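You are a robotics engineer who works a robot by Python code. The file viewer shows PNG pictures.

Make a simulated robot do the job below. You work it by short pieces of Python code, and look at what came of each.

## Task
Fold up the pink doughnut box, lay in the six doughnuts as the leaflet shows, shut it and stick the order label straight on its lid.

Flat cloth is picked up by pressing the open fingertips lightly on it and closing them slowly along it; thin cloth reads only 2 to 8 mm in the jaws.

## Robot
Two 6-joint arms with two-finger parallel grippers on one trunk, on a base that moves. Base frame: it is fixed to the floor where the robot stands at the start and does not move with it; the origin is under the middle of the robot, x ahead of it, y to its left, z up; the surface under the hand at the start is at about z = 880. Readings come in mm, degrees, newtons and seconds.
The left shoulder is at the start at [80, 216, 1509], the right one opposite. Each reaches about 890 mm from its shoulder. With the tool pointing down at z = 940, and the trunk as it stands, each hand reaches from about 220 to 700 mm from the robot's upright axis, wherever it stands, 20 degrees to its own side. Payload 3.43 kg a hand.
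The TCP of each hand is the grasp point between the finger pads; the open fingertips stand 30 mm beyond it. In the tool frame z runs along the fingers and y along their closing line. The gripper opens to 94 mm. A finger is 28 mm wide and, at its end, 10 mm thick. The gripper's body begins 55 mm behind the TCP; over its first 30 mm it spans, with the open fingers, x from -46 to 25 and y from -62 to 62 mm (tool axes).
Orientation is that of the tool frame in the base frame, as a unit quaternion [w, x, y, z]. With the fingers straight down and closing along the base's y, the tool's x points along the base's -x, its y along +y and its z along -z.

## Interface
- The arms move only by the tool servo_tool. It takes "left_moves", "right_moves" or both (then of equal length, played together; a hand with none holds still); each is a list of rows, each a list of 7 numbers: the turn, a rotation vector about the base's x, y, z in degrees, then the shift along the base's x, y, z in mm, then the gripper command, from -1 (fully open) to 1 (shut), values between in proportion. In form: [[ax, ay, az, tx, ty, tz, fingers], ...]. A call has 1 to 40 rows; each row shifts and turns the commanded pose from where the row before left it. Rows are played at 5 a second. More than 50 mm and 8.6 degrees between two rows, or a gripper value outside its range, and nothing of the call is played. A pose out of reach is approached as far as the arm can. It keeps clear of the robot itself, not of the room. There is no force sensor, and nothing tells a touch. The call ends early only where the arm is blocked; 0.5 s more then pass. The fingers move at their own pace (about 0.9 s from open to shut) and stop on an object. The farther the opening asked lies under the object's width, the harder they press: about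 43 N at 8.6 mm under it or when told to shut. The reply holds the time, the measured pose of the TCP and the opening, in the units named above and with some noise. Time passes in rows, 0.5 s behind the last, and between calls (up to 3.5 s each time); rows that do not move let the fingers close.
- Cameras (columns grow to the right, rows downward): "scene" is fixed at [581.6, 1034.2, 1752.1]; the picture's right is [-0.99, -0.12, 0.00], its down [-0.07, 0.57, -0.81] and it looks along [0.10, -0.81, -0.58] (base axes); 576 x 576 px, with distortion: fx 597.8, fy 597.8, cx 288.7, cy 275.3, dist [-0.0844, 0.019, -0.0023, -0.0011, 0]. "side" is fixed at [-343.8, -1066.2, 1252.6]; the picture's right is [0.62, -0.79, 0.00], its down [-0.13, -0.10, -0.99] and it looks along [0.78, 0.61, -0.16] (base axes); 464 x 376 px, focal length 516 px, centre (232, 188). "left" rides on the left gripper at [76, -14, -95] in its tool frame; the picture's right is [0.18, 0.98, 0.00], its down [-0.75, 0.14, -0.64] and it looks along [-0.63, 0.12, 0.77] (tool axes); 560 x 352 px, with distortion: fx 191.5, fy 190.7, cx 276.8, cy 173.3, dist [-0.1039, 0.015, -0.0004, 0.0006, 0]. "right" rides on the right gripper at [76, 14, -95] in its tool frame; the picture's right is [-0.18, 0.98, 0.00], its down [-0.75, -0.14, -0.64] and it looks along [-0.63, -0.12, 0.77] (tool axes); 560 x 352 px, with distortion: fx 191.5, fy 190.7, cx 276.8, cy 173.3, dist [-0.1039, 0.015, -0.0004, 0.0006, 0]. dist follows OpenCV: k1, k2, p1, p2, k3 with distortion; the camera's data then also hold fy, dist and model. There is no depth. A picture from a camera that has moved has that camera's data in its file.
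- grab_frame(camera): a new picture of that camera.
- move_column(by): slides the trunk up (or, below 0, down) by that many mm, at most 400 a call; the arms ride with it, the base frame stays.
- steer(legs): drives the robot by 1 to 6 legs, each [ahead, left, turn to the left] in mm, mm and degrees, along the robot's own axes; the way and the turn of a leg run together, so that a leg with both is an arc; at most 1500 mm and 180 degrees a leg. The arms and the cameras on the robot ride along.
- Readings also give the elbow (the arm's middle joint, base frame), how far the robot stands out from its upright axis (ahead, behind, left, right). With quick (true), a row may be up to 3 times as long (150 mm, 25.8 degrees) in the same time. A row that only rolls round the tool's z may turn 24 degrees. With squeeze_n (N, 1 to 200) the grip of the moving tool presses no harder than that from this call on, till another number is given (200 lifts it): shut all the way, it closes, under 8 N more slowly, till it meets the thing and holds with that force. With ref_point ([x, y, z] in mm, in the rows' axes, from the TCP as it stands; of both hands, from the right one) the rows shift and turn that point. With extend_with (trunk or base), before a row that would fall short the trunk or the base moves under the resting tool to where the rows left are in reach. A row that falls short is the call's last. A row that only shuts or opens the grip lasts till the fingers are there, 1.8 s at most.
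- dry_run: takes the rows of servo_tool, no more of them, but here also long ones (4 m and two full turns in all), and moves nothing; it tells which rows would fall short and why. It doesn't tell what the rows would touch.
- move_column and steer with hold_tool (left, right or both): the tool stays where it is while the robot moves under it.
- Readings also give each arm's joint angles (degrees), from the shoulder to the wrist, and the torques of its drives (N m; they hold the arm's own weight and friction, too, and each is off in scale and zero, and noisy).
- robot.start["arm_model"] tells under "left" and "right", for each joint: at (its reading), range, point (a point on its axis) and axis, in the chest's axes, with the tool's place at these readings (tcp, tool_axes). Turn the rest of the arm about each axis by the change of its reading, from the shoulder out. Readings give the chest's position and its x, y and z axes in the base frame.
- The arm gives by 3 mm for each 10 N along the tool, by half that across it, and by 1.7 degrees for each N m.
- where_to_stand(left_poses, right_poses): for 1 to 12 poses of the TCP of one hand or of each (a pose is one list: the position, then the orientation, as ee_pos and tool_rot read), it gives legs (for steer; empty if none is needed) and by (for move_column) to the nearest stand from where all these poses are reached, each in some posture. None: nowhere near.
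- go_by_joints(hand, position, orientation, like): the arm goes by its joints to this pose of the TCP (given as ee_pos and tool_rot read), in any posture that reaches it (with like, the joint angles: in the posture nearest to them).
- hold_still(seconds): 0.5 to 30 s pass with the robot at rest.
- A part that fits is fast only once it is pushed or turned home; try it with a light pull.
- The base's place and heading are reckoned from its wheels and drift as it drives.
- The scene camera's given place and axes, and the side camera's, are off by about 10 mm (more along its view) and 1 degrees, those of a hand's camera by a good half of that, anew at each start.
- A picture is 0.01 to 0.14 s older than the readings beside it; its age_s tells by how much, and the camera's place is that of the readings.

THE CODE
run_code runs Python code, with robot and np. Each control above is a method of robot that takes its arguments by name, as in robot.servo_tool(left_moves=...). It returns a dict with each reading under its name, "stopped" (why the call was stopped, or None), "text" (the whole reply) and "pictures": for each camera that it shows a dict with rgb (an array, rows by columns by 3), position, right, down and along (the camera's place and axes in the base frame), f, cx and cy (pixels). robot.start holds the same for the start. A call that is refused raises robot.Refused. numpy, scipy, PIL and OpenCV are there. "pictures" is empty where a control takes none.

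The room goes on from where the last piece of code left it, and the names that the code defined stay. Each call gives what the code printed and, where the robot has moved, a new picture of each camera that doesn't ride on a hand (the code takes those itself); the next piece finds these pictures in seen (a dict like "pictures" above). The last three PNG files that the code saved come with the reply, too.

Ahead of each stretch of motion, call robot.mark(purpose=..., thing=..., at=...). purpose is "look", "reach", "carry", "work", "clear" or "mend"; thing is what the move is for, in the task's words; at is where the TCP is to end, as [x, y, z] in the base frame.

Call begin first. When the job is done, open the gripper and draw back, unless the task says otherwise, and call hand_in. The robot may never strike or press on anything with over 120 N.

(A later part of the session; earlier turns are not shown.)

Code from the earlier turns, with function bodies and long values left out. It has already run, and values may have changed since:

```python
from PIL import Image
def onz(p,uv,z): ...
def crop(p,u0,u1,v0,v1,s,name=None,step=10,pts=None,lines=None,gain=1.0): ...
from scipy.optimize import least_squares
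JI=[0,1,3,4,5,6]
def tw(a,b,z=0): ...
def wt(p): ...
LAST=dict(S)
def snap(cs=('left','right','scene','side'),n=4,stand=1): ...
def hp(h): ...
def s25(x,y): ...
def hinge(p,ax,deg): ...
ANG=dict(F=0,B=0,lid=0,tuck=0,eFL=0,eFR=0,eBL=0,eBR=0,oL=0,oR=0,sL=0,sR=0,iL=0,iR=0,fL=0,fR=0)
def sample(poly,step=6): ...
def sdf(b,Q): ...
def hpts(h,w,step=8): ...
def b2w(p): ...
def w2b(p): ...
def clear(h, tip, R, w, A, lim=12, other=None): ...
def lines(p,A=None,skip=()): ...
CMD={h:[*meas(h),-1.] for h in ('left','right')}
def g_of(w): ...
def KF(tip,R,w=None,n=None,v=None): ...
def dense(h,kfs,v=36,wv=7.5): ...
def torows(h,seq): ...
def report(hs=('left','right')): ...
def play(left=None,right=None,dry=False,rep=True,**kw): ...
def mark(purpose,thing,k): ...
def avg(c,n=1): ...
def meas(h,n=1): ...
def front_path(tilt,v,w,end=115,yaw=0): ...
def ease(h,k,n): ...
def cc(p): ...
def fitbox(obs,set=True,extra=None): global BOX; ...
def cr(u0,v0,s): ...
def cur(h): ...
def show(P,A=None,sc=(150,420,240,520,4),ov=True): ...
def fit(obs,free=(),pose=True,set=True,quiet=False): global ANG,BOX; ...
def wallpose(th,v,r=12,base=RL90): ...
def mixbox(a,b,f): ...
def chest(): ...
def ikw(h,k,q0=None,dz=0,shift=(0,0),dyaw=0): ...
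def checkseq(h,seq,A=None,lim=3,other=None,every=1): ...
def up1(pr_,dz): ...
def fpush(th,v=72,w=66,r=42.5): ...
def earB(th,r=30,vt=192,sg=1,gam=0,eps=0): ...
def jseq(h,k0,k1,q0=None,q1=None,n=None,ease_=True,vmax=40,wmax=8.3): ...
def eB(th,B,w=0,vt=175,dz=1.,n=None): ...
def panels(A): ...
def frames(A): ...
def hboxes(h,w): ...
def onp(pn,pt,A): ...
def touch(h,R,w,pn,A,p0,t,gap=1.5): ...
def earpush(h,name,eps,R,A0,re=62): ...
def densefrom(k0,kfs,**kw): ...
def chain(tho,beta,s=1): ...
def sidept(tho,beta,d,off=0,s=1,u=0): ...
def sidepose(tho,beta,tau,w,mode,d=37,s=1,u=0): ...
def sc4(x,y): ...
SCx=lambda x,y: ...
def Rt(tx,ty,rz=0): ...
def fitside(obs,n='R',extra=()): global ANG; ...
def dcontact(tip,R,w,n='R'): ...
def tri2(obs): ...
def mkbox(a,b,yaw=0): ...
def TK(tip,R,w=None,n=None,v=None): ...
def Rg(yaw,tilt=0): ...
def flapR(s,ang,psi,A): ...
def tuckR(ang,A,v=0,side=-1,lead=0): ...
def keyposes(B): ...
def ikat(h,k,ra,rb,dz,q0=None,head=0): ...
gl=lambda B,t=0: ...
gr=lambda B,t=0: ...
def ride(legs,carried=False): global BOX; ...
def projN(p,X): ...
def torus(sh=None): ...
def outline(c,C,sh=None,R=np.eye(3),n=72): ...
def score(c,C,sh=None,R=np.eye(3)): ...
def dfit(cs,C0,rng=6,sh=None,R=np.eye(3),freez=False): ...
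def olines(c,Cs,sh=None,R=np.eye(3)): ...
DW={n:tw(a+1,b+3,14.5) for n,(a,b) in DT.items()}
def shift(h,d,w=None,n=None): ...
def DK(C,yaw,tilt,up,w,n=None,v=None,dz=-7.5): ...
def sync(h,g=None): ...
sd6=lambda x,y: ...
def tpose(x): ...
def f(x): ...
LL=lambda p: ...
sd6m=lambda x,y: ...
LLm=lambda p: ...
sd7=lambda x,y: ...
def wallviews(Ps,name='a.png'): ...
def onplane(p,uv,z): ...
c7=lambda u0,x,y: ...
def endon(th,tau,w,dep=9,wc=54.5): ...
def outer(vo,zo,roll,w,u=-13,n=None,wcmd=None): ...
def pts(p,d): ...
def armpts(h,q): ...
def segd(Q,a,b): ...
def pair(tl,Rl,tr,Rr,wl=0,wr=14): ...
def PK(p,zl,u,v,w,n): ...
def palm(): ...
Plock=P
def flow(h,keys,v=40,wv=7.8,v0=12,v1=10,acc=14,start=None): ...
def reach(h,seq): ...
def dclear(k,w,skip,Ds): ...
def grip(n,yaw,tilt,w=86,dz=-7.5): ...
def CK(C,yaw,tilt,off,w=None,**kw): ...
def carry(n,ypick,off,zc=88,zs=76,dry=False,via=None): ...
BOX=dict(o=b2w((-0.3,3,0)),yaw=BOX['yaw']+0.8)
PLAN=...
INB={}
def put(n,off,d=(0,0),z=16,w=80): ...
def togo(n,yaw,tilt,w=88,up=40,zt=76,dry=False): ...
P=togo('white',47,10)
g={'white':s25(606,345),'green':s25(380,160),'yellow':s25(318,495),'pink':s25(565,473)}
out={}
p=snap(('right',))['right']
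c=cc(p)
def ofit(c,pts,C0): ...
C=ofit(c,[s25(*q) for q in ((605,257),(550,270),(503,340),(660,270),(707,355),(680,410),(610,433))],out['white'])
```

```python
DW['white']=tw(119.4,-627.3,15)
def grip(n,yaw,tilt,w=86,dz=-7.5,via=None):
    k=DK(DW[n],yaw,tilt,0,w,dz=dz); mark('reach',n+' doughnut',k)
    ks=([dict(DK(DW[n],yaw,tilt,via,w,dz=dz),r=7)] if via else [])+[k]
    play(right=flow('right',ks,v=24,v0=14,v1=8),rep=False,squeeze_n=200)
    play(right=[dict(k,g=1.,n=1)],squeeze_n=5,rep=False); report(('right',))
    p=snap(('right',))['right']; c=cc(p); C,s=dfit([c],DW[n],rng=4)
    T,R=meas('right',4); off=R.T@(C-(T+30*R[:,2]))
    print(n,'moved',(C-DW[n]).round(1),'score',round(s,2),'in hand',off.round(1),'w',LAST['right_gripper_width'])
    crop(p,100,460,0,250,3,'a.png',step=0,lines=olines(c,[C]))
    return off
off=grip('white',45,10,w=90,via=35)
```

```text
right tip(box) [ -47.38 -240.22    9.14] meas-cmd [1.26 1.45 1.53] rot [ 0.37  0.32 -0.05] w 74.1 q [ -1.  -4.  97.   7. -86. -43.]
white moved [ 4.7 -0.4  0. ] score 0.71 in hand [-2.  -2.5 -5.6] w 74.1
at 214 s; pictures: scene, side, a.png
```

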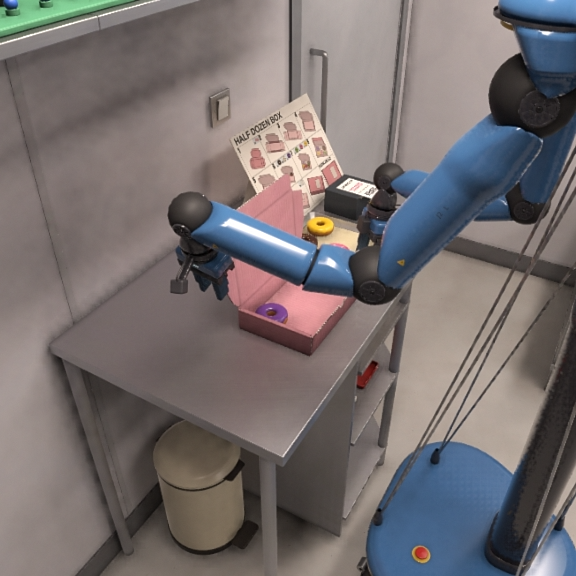

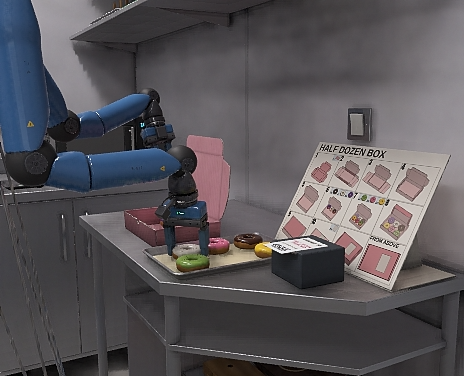

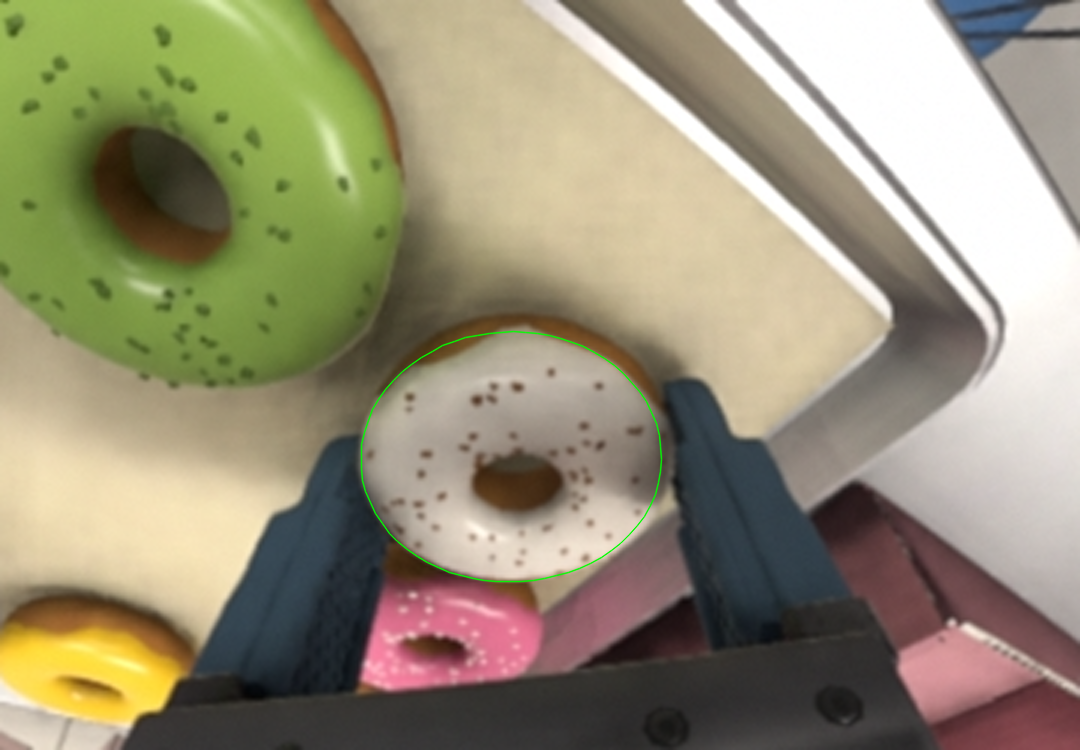

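```python
off=np.array([1.3,0,-6.3])
def look(off):
    P=snap(); c=cc(P['right']); T,R=meas('right',4); Ch=T+30*R[:,2]+R@off; print('held',w2b(Ch).round(1))
    for n in INB:
        C,s=dfit([c],INB[n],rng=4); print(' ',n,w2b(INB[n]).round(1),'seen',w2b(C).round(1),round(s,2))
    crop(P['right'],0,560,0,352,2.5,'a.png',step=0,gain=1.15,lines=olines(c,[Ch]+list(INB.values()))+lines(P['right'],ANG))
    return P
carry('white',45,off); P=look(off)
```

```text
11 rows; ik err 0.0 q min [-30.  -4.  74.   2. -98. -42.] max [ -1.  22. 108.   7. -86. -13.] max step [5. 4. 6. 1. 5. 5.]
[(-50, -244, 28), (-50, -244, 53), (-46, -233, 83), (-34, -199, 88), (-22, -166, 88), (-9, -132, 88), (4, -97, 88), (16, -63, 88), (28, -30, 88), (37, -8, 86), (39, 0, 76)]
t 216.9 chest z 1506.1
left tip(box) [ 79.07 221.89 164.55] meas-cmd [ 0.74  0.87 -0.41] rot [ 0.2   0.08 -0.11] w 30.6 q [  17.   24.   86.   22. -109. -103.]
right tip(box) [40.37  3.74 70.77] meas-cmd [-0.73  1.97  0.74] rot [ 0.18  0.15 -0.07] w 74.2 q [-30.  22.  74.   3. -87. -13.]
held [38.7  2.  76.7]
  purple [40.4 79.1 16.4] seen [40.  79.8 16.4] 0.5
at 217 s; pictures: scene, side, a.png
```

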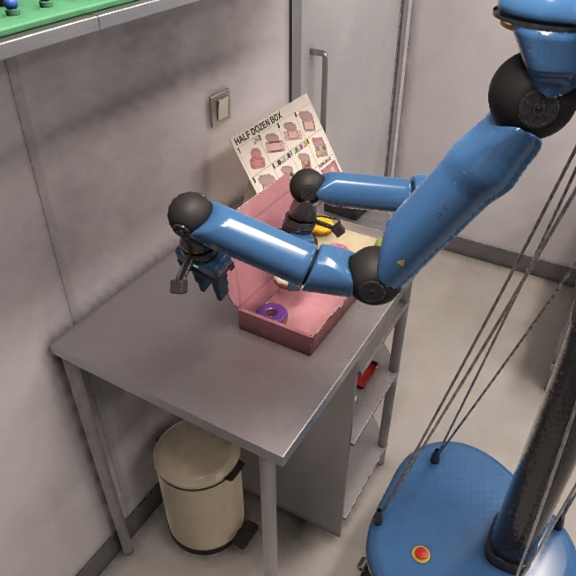

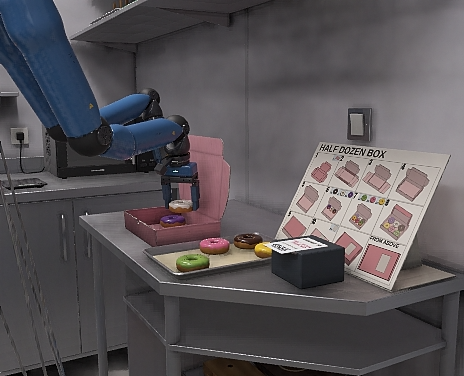

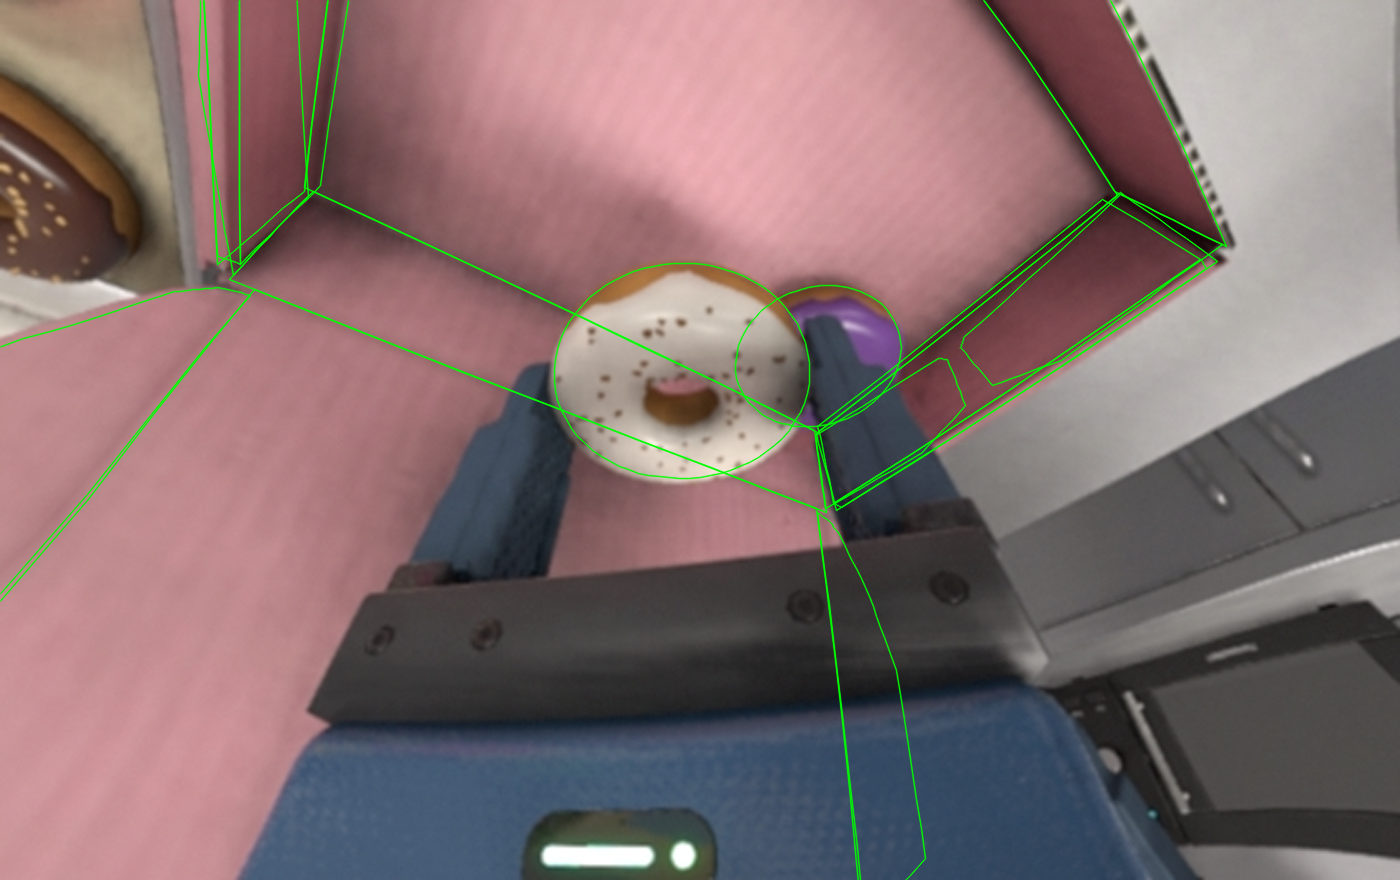

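```python
P=put('white',off,d=(0,-0.3),z=15.7)
```

```text
t 218.3 chest z 1506.1
left tip(box) [ 78.98 221.84 164.66] meas-cmd [ 0.65  0.83 -0.3 ] rot [ 0.2   0.08 -0.11] w 30.6 q [  17.   24.   86.   22. -109. -103.]
right tip(box) [43.14  2.11  8.9 ] meas-cmd [ 1.47  1.98 -0.84] rot [ 0.28  0.06 -0.2 ] w 74.2 q [-30.  23.  62.   3. -75. -14.]
doughnut at [41.5  0.4 14.9]
w 79.9
at 219 s; pictures: scene, side, a.png
```

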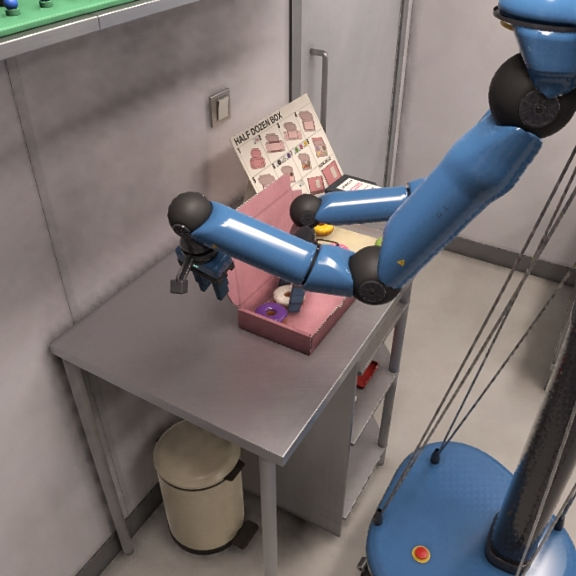

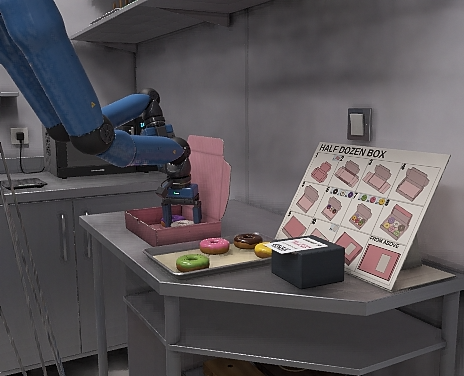

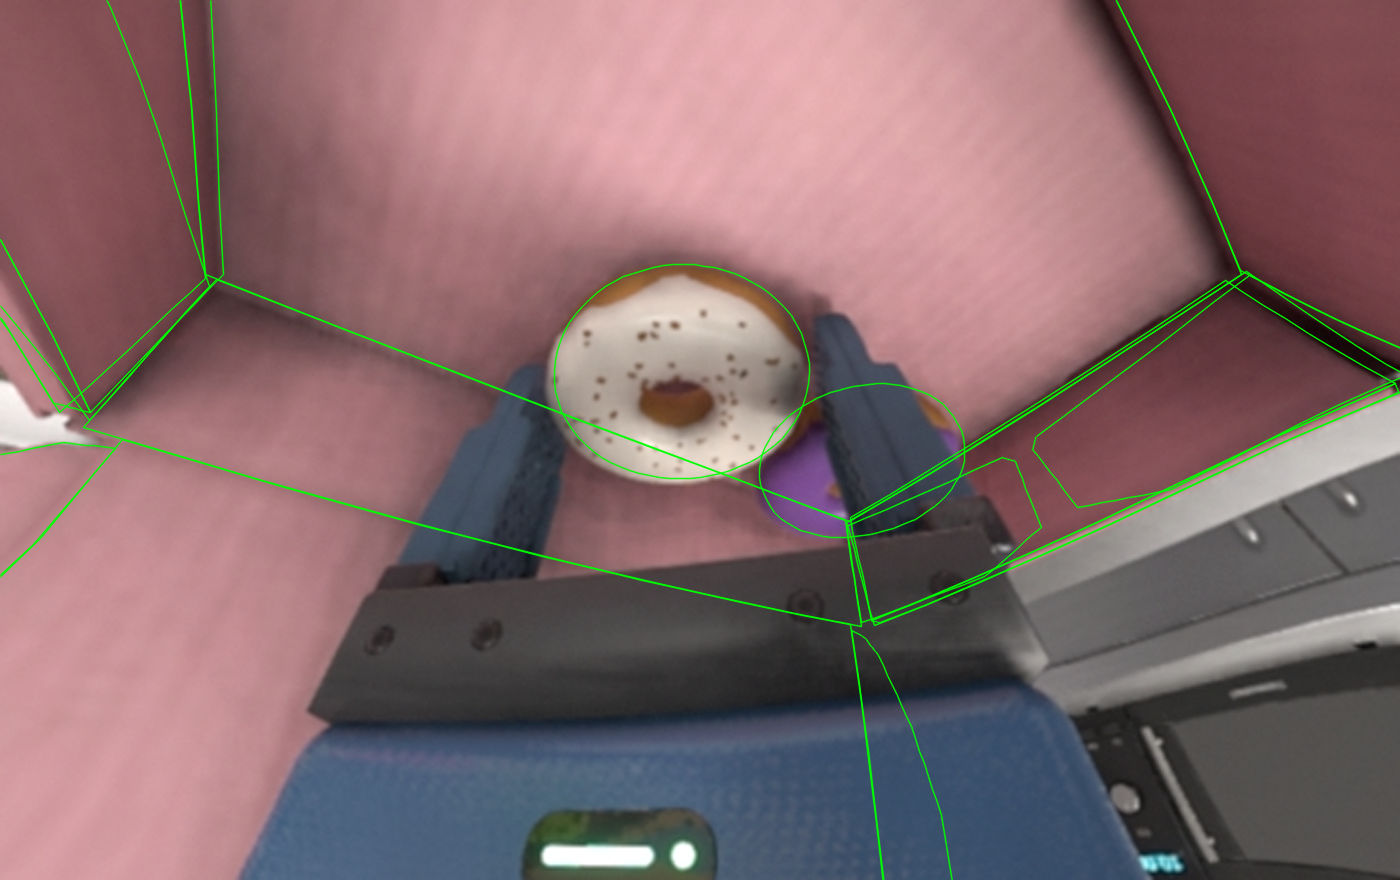

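```python
def togo(n,yaw,tilt,w=88,up=40,zt=76,dry=False,via=()):
    T,R,g=CMD['right']; tip=T+30*R[:,2]
    k0=dict(T=T+[0,0,881+zt-tip[2]],R=R,g=g,r=16)
    k1=DK(DW[n],yaw,tilt,zt-7,w); k1['r']=30; k2=DK(DW[n],yaw,tilt,up,w)
    ks=[k0]+[dict(KF((u,v,zt),Rg(y,t),w),r=70) for u,v,y,t in via]+[k1,k2]
    s=flow('right',ks,v=40,v0=12,v1=12); reach('right',s); checkseq('right',s[2:],lim=12)
    print([tuple(w2b(T+30*R[:,2]).round().astype(int).tolist()) for T,R,g in s])
    if dry: return
    mark('reach',n+' doughnut',DK(DW[n],yaw,tilt,0,w))
    play(right=s,squeeze_n=200,rep=False); report(('right',))
    P=snap(); c=cc(P['right']); C,sc=dfit([c],DW[n]); print(n,wt(C).round(1),(C-DW[n]).round(1),round(sc,2)); DW[n]=C
    crop(P['right'],0,560,0,352,2.5,'a.png',step=0,lines=olines(c,[C]+list(INB.values())))
    return P
print(w2b(DW['choc']))
togo('choc',54,10,w=86,via=[(15,-238,50,10)],dry=True)
print(dclear(DK(DW['choc'],54,10,0,86),86,'choc',{n:DW[n] for n in ('pink','yellow')}))
```

```text
[ 125.49 -224.81   15.  ]
12 rows; ik err 0.0 q min [-30.   8.  66.   2. -96. -52.] max [ -1.  25.  94.   8. -79. -14.] max step [5. 6. 9. 1. 6. 6.]
[(42, 0, 27), (42, 0, 57), (39, -26, 76), (35, -63, 76), (30, -101, 76), (26, -139, 76), (22, -176, 76), (26, -213, 76), (54, -235, 76), (91, -235, 76), (117, -232, 63), (122, -229, 47)]
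{'pink': 9.9, 'rim': 5.1}
at 219 s; pictures: none, as the robot has not moved
```

```python
P=togo('choc',54,10,w=86,via=[(15,-238,50,10)])
crop(P['scene'],190,400,160,380,5,'c.png',step=0)
```

```text
12 rows; ik err 0.0 q min [-30.   8.  66.   2. -96. -52.] max [ -1.  25.  94.   8. -79. -14.] max step [5. 6. 9. 1. 6. 6.]
[(42, 0, 27), (42, 0, 57), (39, -26, 76), (35, -63, 76), (30, -101, 76), (26, -139, 76), (22, -176, 76), (26, -213, 76), (54, -235, 76), (91, -235, 76), (117, -232, 63), (122, -229, 47)]
right tip(box) [ 122.36 -227.32   48.97] meas-cmd [0.29 1.88 1.95] rot [ 0.36  0.22 -0.18] w 85.9 q [ -1.  25.  66.   8. -85. -52.]
choc [ 297.  -611.4   15. ] [ 2.3 -0.9  0. ] 0.85
at 222 s; pictures: scene, side, a.png, c.png
```

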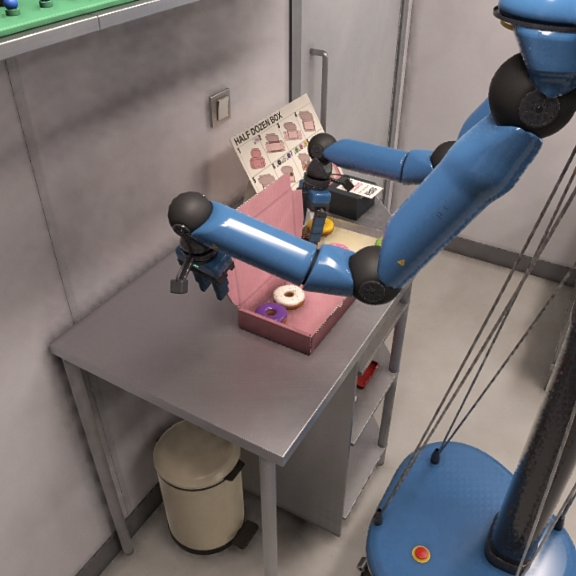

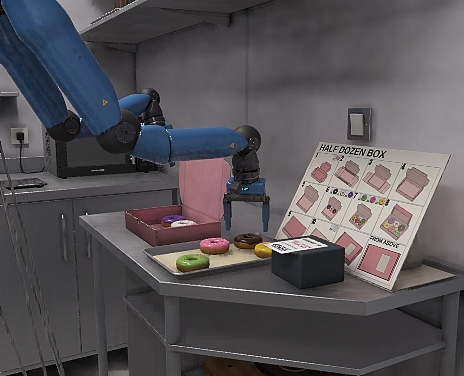

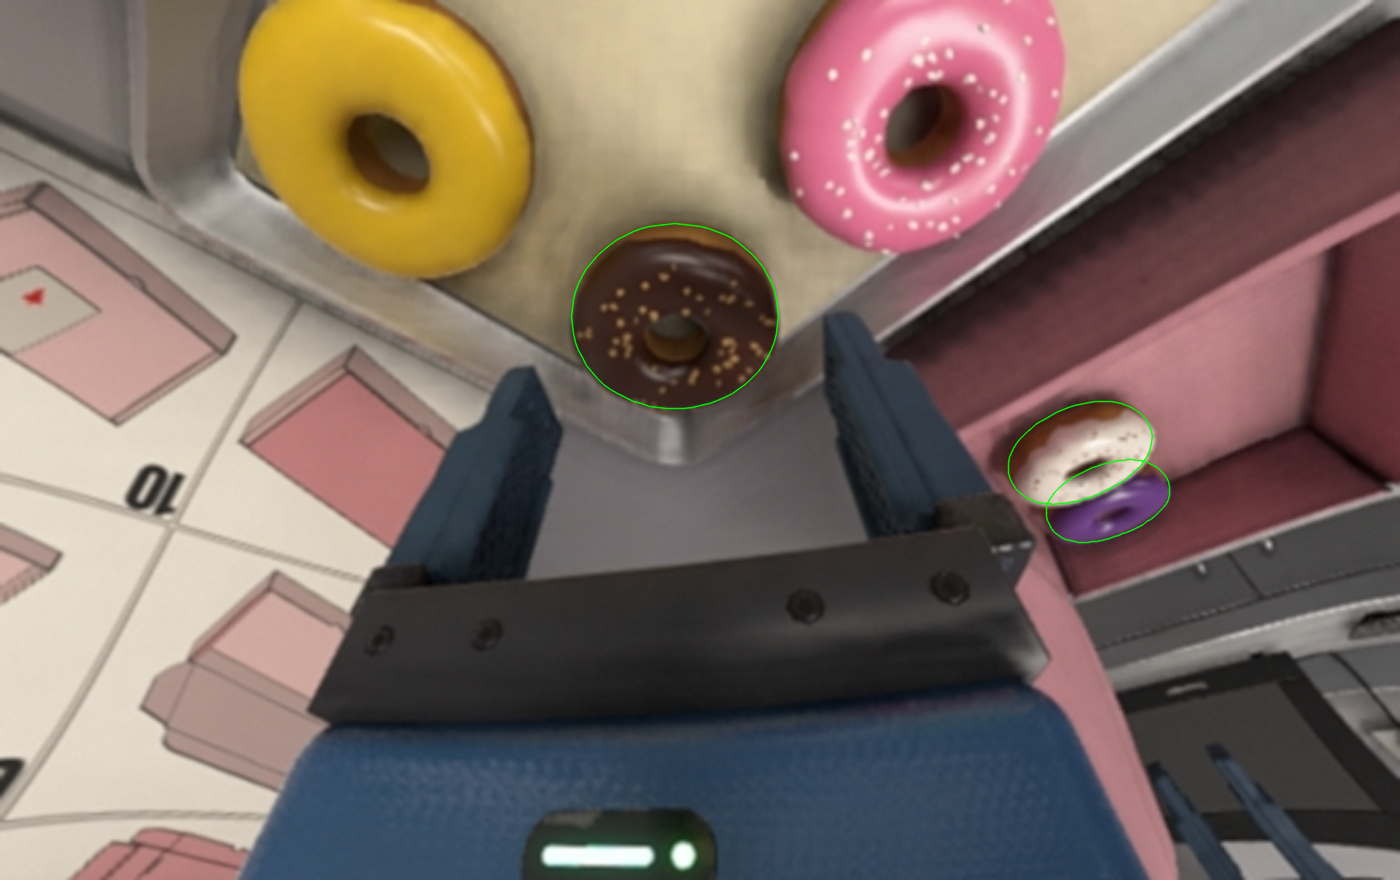

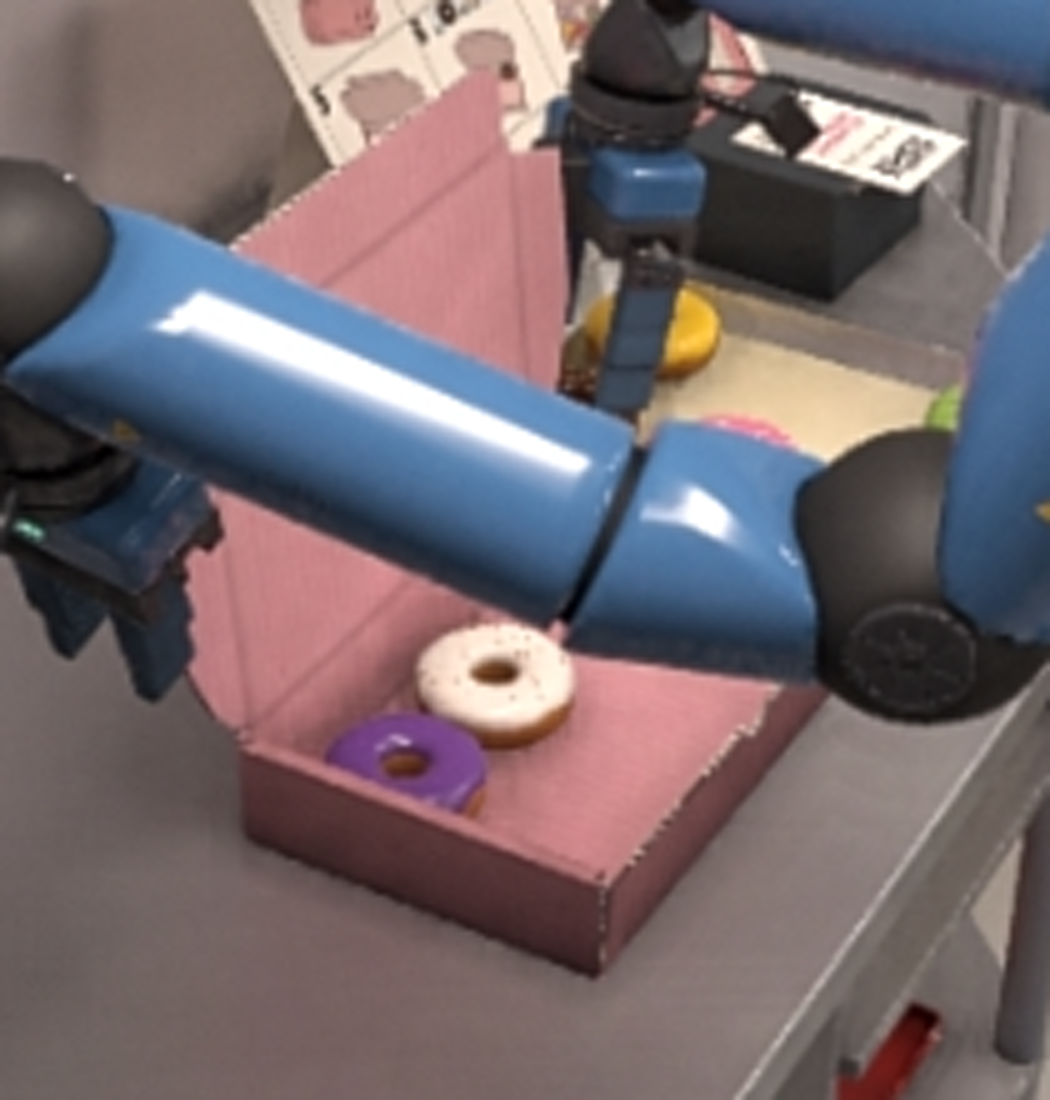

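```python
c=cc(P['right'])
for nm,z,pp in (('paper',0,[(440,287),(560,355),(800,322),(880,262),(1230,0)]),('rim',17,[(170,200),(500,385),(670,463),(880,340),(1300,60)])):
    print(nm,[wt(onz(c,s25(*q),881+z))[:2].round(1).tolist() for q in pp])
for n in ('pink','yellow'):
    C,sc=dfit([c],DW[n]); print(n,wt(C).round(1),round(sc,2))
Pch=P
DW['choc']=tw(296.2,-611.8,15)
off=grip('choc',52,10,w=84)
```

```text
paper [[348.9, -683.9], [348.8, -631.1], [270.3, -566.5], [232.5, -565.8], [114.6, -564.2]]
rim [[357.9, -763.8], [364.2, -647.2], [360.0, -559.8], [249.0, -548.7], [111.8, -545.7]]
pink [ 199.5 -607.8   15. ] 0.53
yellow [ 301.  -712.2   15. ] 0.77
right tip(box) [ 127.59 -222.63    8.15] meas-cmd [-0.33  1.32  0.53] rot [ 0.22  0.17 -0.06] w 73.4 q [ -2.  27.  55.   8. -76. -50.]
choc moved [-0.6  0.8  0. ] score 0.82 in hand [ 1.1 -0.2 -7.1] w 73.4
at 227 s; pictures: scene, side, a.png
```

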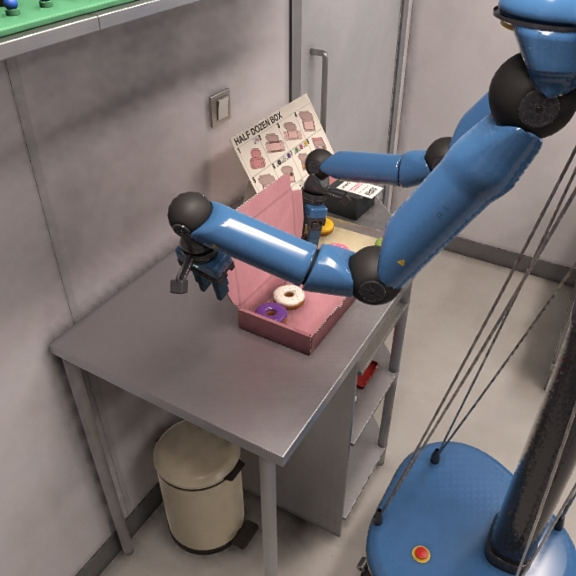

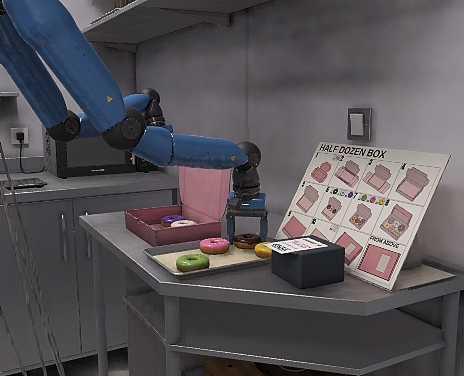

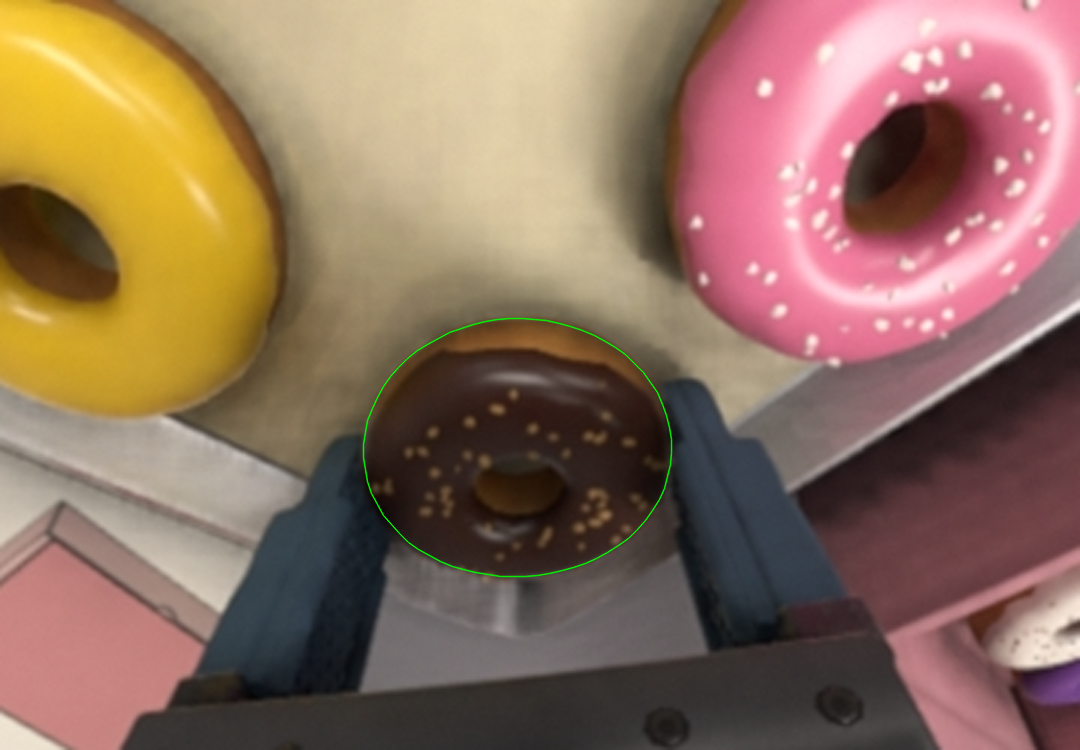

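```python
def carry(n,ypick,off,zc=88,zs=76,dry=False,via=()):
    c,yaw,tilt=PLAN[n]; T,R,g=CMD['right']; C0=T+30*R[:,2]+R@off
    k1=CK(np.r_[C0[:2],881+zc],ypick,tilt,off,r=30); k2=CK(b2w((*c,zc)),yaw,tilt,off,r=30); k3=CK(b2w((*c,zs)),yaw,tilt,off)
    s=flow('right',[k1]+[CK(b2w((u,v,zc)),y,tilt,off,r=70) for u,v,y in via]+[k2,k3],v=38,v0=10,v1=10,acc=11)
    reach('right',s); checkseq('right',[(a,b,g_of(76)) for a,b,_ in s],lim=12)
    print([tuple(w2b(T+30*R[:,2]+R@off).round().astype(int).tolist()) for T,R,g in s])
    if dry: return
    mark('carry',n+' doughnut',CK(b2w((*c,16)),yaw,tilt,off))
    play(right=s,rep=False); report(('right',))
carry('choc',52,off,via=[(5,-235,8)],dry=True)
```

```text
16 rows; ik err 0.0 q min [-28.   6.  58. -10. -96. -50.] max [ -2.  27.  98.   8. -79.  73.] max step [ 3.  4. 10.  2.  6. 11.]
15 [('lid', 'tip+', 11.3)]
[(127, -226, 30), (127, -226, 56), (115, -227, 84), (93, -229, 88), (71, -230, 88), (51, -230, 88), (36, -227, 88), (25, -218, 88), (19, -206, 88), (17, -190, 88), (19, -169, 88), (24, -147, 88), (30, -123, 88), (34, -102, 88), (38, -87, 85), (40, -79, 76)]
at 227 s; pictures: none, as the robot has not moved
```

```python
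carry('choc',52,off,via=[(5,-235,8)]); P=look(off)
crop(P['right'],0,560,0,352,2.5,'b.png',step=0,gain=1.2)
```

```text
16 rows; ik err 0.0 q min [-28.   6.  58. -10. -96. -50.] max [ -2.  27.  98.   8. -79.  73.] max step [ 3.  4. 10.  2.  6. 11.]
15 [('lid', 'tip+', 11.3)]
[(127, -226, 30), (127, -226, 56), (115, -227, 84), (93, -229, 88), (71, -230, 88), (51, -230, 88), (36, -227, 88), (25, -218, 88), (19, -206, 88), (17, -190, 88), (19, -169, 88), (24, -147, 88), (30, -123, 88), (34, -102, 88), (38, -87, 85), (40, -79, 76)]
right tip(box) [ 41.31 -79.39  69.65] meas-cmd [-0.04  1.52  0.5 ] rot [ 0.16 -0.07  0.27] w 73.4 q [-28.  20.  78.  -9. -95.  73.]
held [ 39.5 -77.9  76.5]
  purple [40.4 79.1 16.4] seen [43.1 75.5 16.4] 0.01
  white [41.5  0.4 14.9] seen [43.2 -1.  14.9] 0.5
at 230 s; pictures: scene, side, a.png, b.png
```

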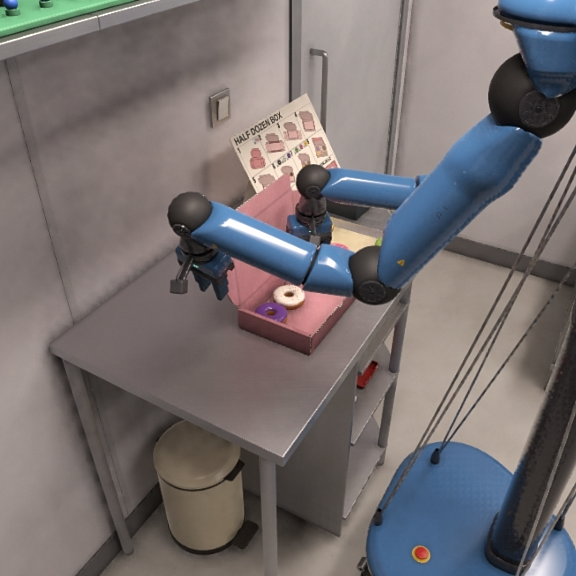

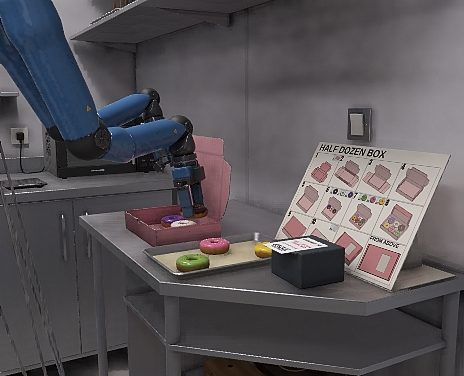

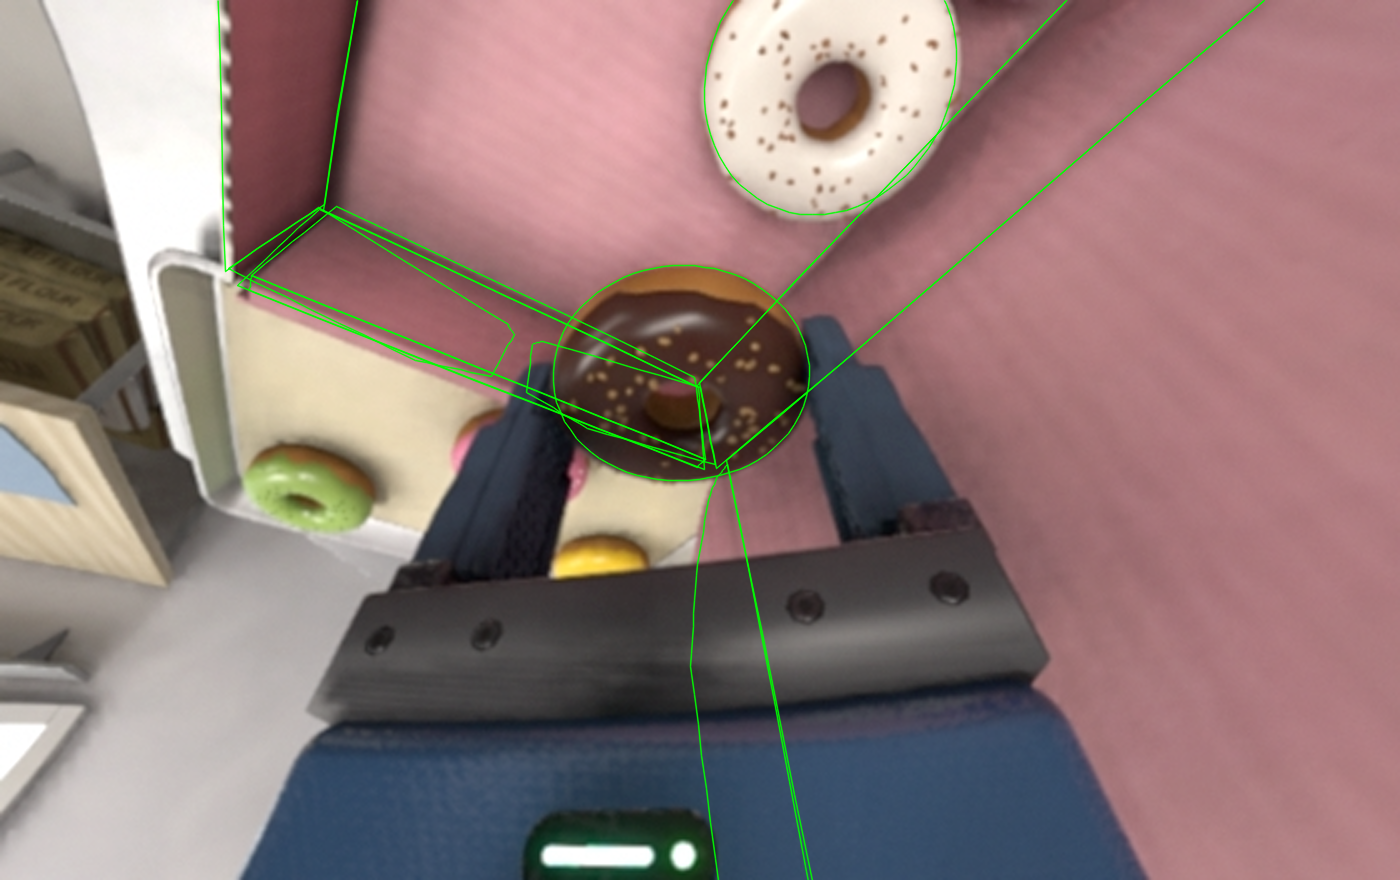

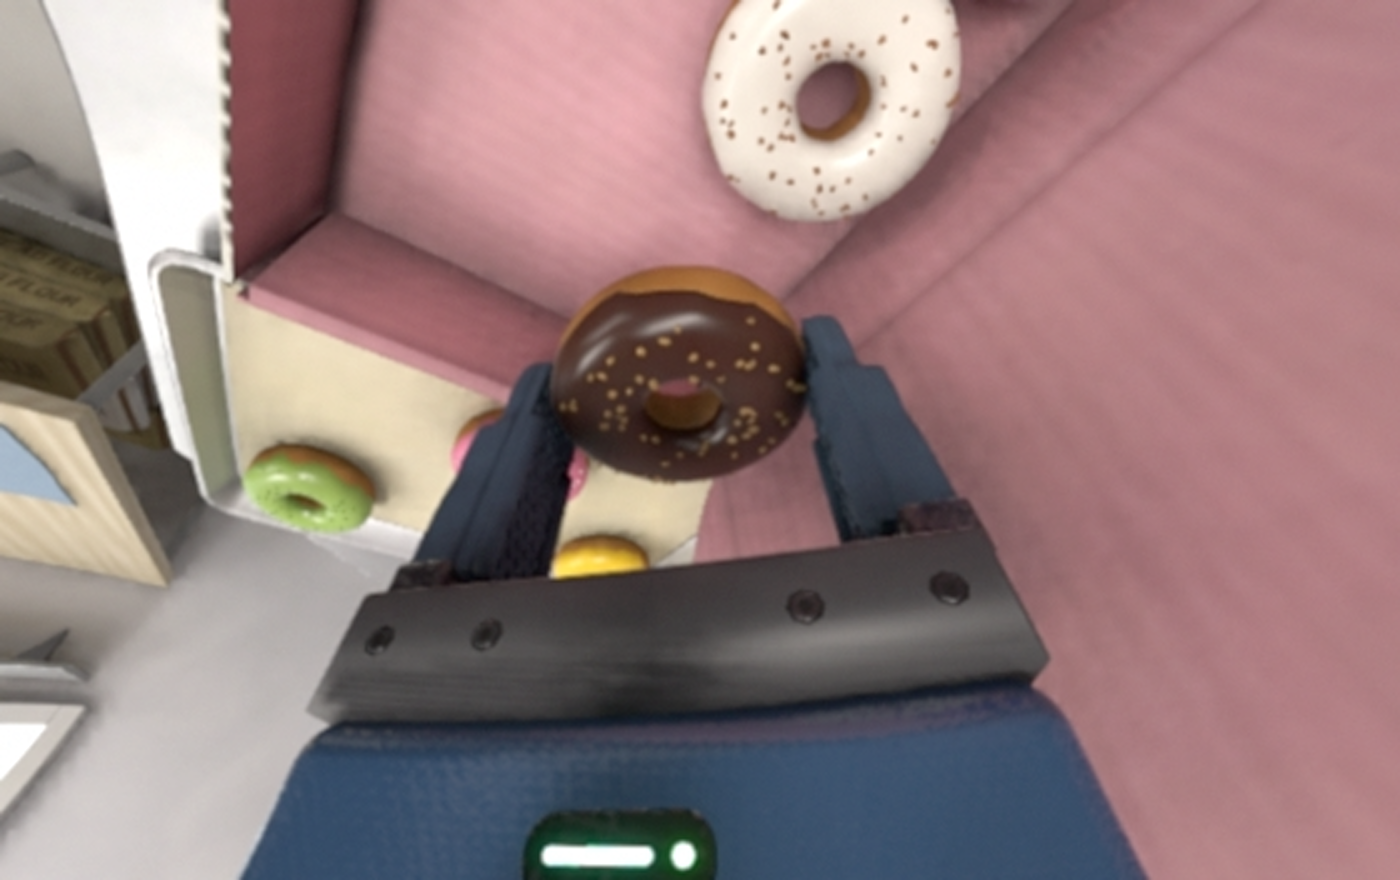

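```python
R_=P['right']
for nm,z,pp in (('Rfoot',1.3,[(338,212),(450,265),(560,318)]),('Rtop',55.5,[(252,289),(380,340),(515,385)]),('Bfoot',1.3,[(790,297),(850,235),(1070,5)]),('Bcrease',54,[(865,340),(1100,140),(1255,5)]),('Ffoot',1.3,[(330,205),(358,5)]),('Ftop',53.5,[(228,275),(223,5)])):
    print(nm,[onplane(R_,s25(*q),z)[:2].round(1).tolist() for q in pp])
```

```text
Rfoot [[-81.7, -129.9], [-37.5, -130.3], [11.7, -130.8]]
Rtop [[-83.6, -130.0], [-44.5, -129.8], [0.8, -125.6]]
Bfoot [[90.7, -65.9], [90.6, -30.5], [89.2, 65.2]]
Bcrease [[92.0, -43.6], [92.8, 38.3], [92.4, 74.0]]
Ffoot [[-84.9, -128.5], [-86.7, -58.0]]
Ftop [[-91.6, -130.3], [-91.6, -54.9]]
at 230 s; pictures: none, as the robot has not moved
```

```python
d=b2w((2,-1,0))-BOX['o']; BOX=dict(o=BOX['o']+d,yaw=BOX['yaw'])
INB['purple']=INB['purple']+d; INB['white']=b2w((40.8,0,16))
P=put('choc',off,d=(0,-0.5),z=16.2,w=79)
```

```text
t 231.8 chest z 1506.1
left tip(box) [ 76.99 222.84 164.66] meas-cmd [ 0.65  0.83 -0.3 ] rot [ 0.2   0.08 -0.11] w 30.6 q [  17.   24.   86.   22. -109. -103.]
right tip(box) [ 41.57 -80.71   9.99] meas-cmd [0.12 1.72 0.64] rot [ 0.3  -0.29 -0.23] w 73.4 q [-28.  21.  66. -10. -83.  75.]
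doughnut at [ 39.8 -79.2  16.8]
w 79.2
at 233 s; pictures: scene, side, a.png
```

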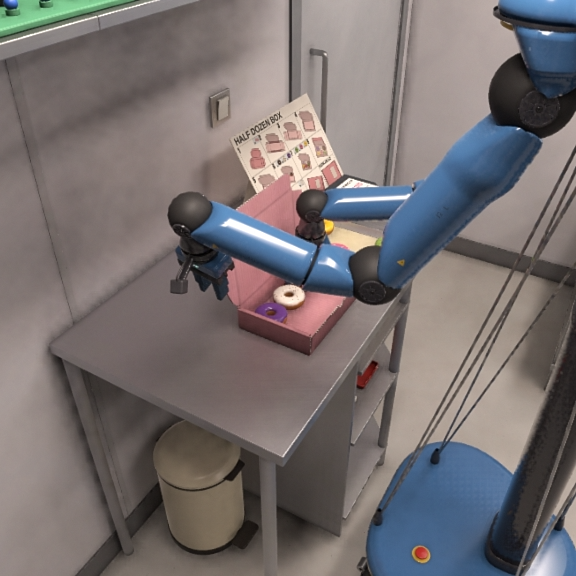

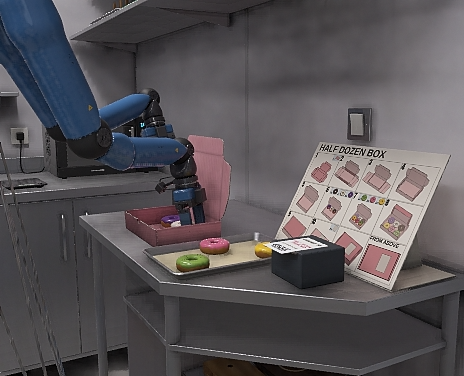

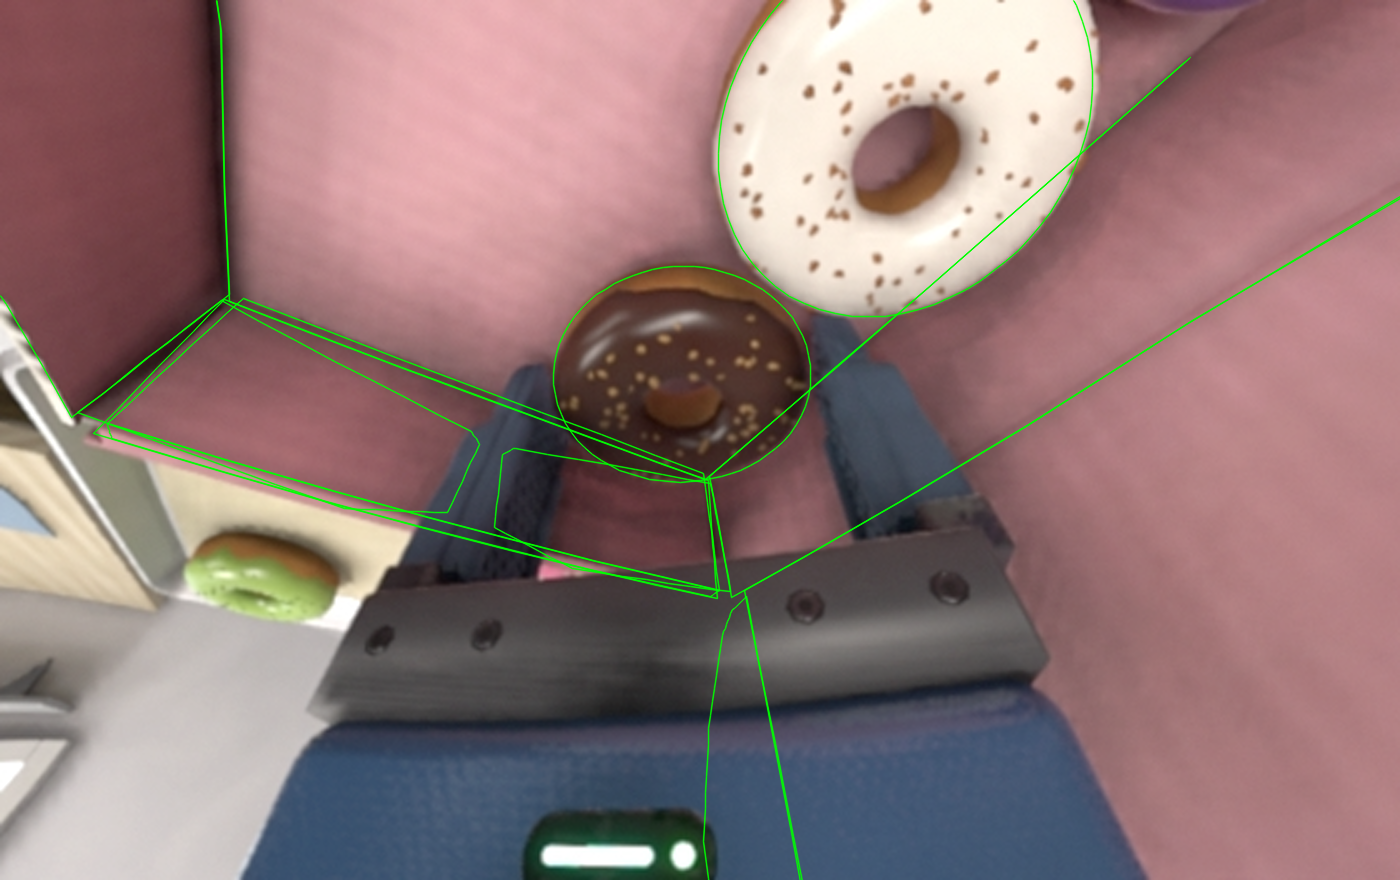

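```python
DW['yellow']=tw(299,-712,15); DW['pink']=tw(199.6,-609,15)
for t in (-10,-7,-5):
    k=DK(DW['yellow'],-45,t,0,84); q,e=ikw('right',k); kp=DK(b2w((-39.5,79.5,17)),-45,t,0,79)
    print(t,q[JI].round(),round(e,1),clear('right',w2b(kp['T']+30*kp['R'][:,2]),Rg(-45,t),79,ANG,lim=5),{a:b for a,b in dclear(kp,79,'',INB).items() if a!='rim'})
PLAN['yellow']=((-39.5,79.5),-45,-7)
togo('yellow',-45,-7,w=85,via=[(25,-225,-45,2)],dry=True)
```

```text
-10 [  8.  50.  12.   7. -70.  35.] 2.8 [('F', 'tip-', 3.9), ('sL', 'fing+', 3.5), ('iL', 'tip+', 1.4), ('iL', 'fing+', 1.8)] {'purple': 5.2}
-7 [  7.  44.  26.   5. -75.  37.] 0.0 [('F', 'tip-', 3.7), ('eFL', 'fing+', 4.1), ('sL', 'fing+', 2.4), ('iL', 'tip+', 1.6), ('iL', 'fing+', 1.0)] {'purple': 5.6}
-5 [  7.  40.  32.   3. -76.  38.] 0.0 [('F', 'tip-', 3.7), ('eFL', 'fing+', 3.6), ('sL', 'fing+', 1.9), ('iL', 'tip+', 1.8), ('iL', 'fing+', 0.9)] {'purple': 5.6}
11 rows; ik err 0.0 q min [ -27.   14.   42.  -10. -100.   38.] max [  8.  39.  88.   4. -87.  74.] max step [ 6.  7. 13.  2.  6.  6.]
[(41, -83, 28), (41, -83, 59), (38, -110, 76), (34, -148, 76), (32, -185, 76), (40, -222, 76), (59, -255, 76), (84, -282, 76), (112, -308, 76), (131, -326, 65), (132, -327, 47)]
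at 233 s; pictures: none, as the robot has not moved
```

```python
P=togo('yellow',-45,-7,w=85,via=[(25,-225,-45,2)])
```

```text
11 rows; ik err 0.0 q min [ -27.   14.   42.  -10. -100.   38.] max [  8.  39.  88.   4. -87.  74.] max step [ 6.  7. 13.  2.  6.  6.]
[(41, -83, 28), (41, -83, 59), (38, -110, 76), (34, -148, 76), (32, -185, 76), (40, -222, 76), (59, -255, 76), (84, -282, 76), (112, -308, 76), (131, -326, 65), (132, -327, 47)]
right tip(box) [ 132.68 -326.09   48.51] meas-cmd [0.51 0.84 1.26] rot [ 0.22 -0.26 -0.08] w 84.9 q [  8.  38.  43.   5. -87.  38.]
yellow [ 299.2 -713.2   15. ] [-0.3 -1.1  0. ] 0.97
at 235 s; pictures: scene, side, a.png
```

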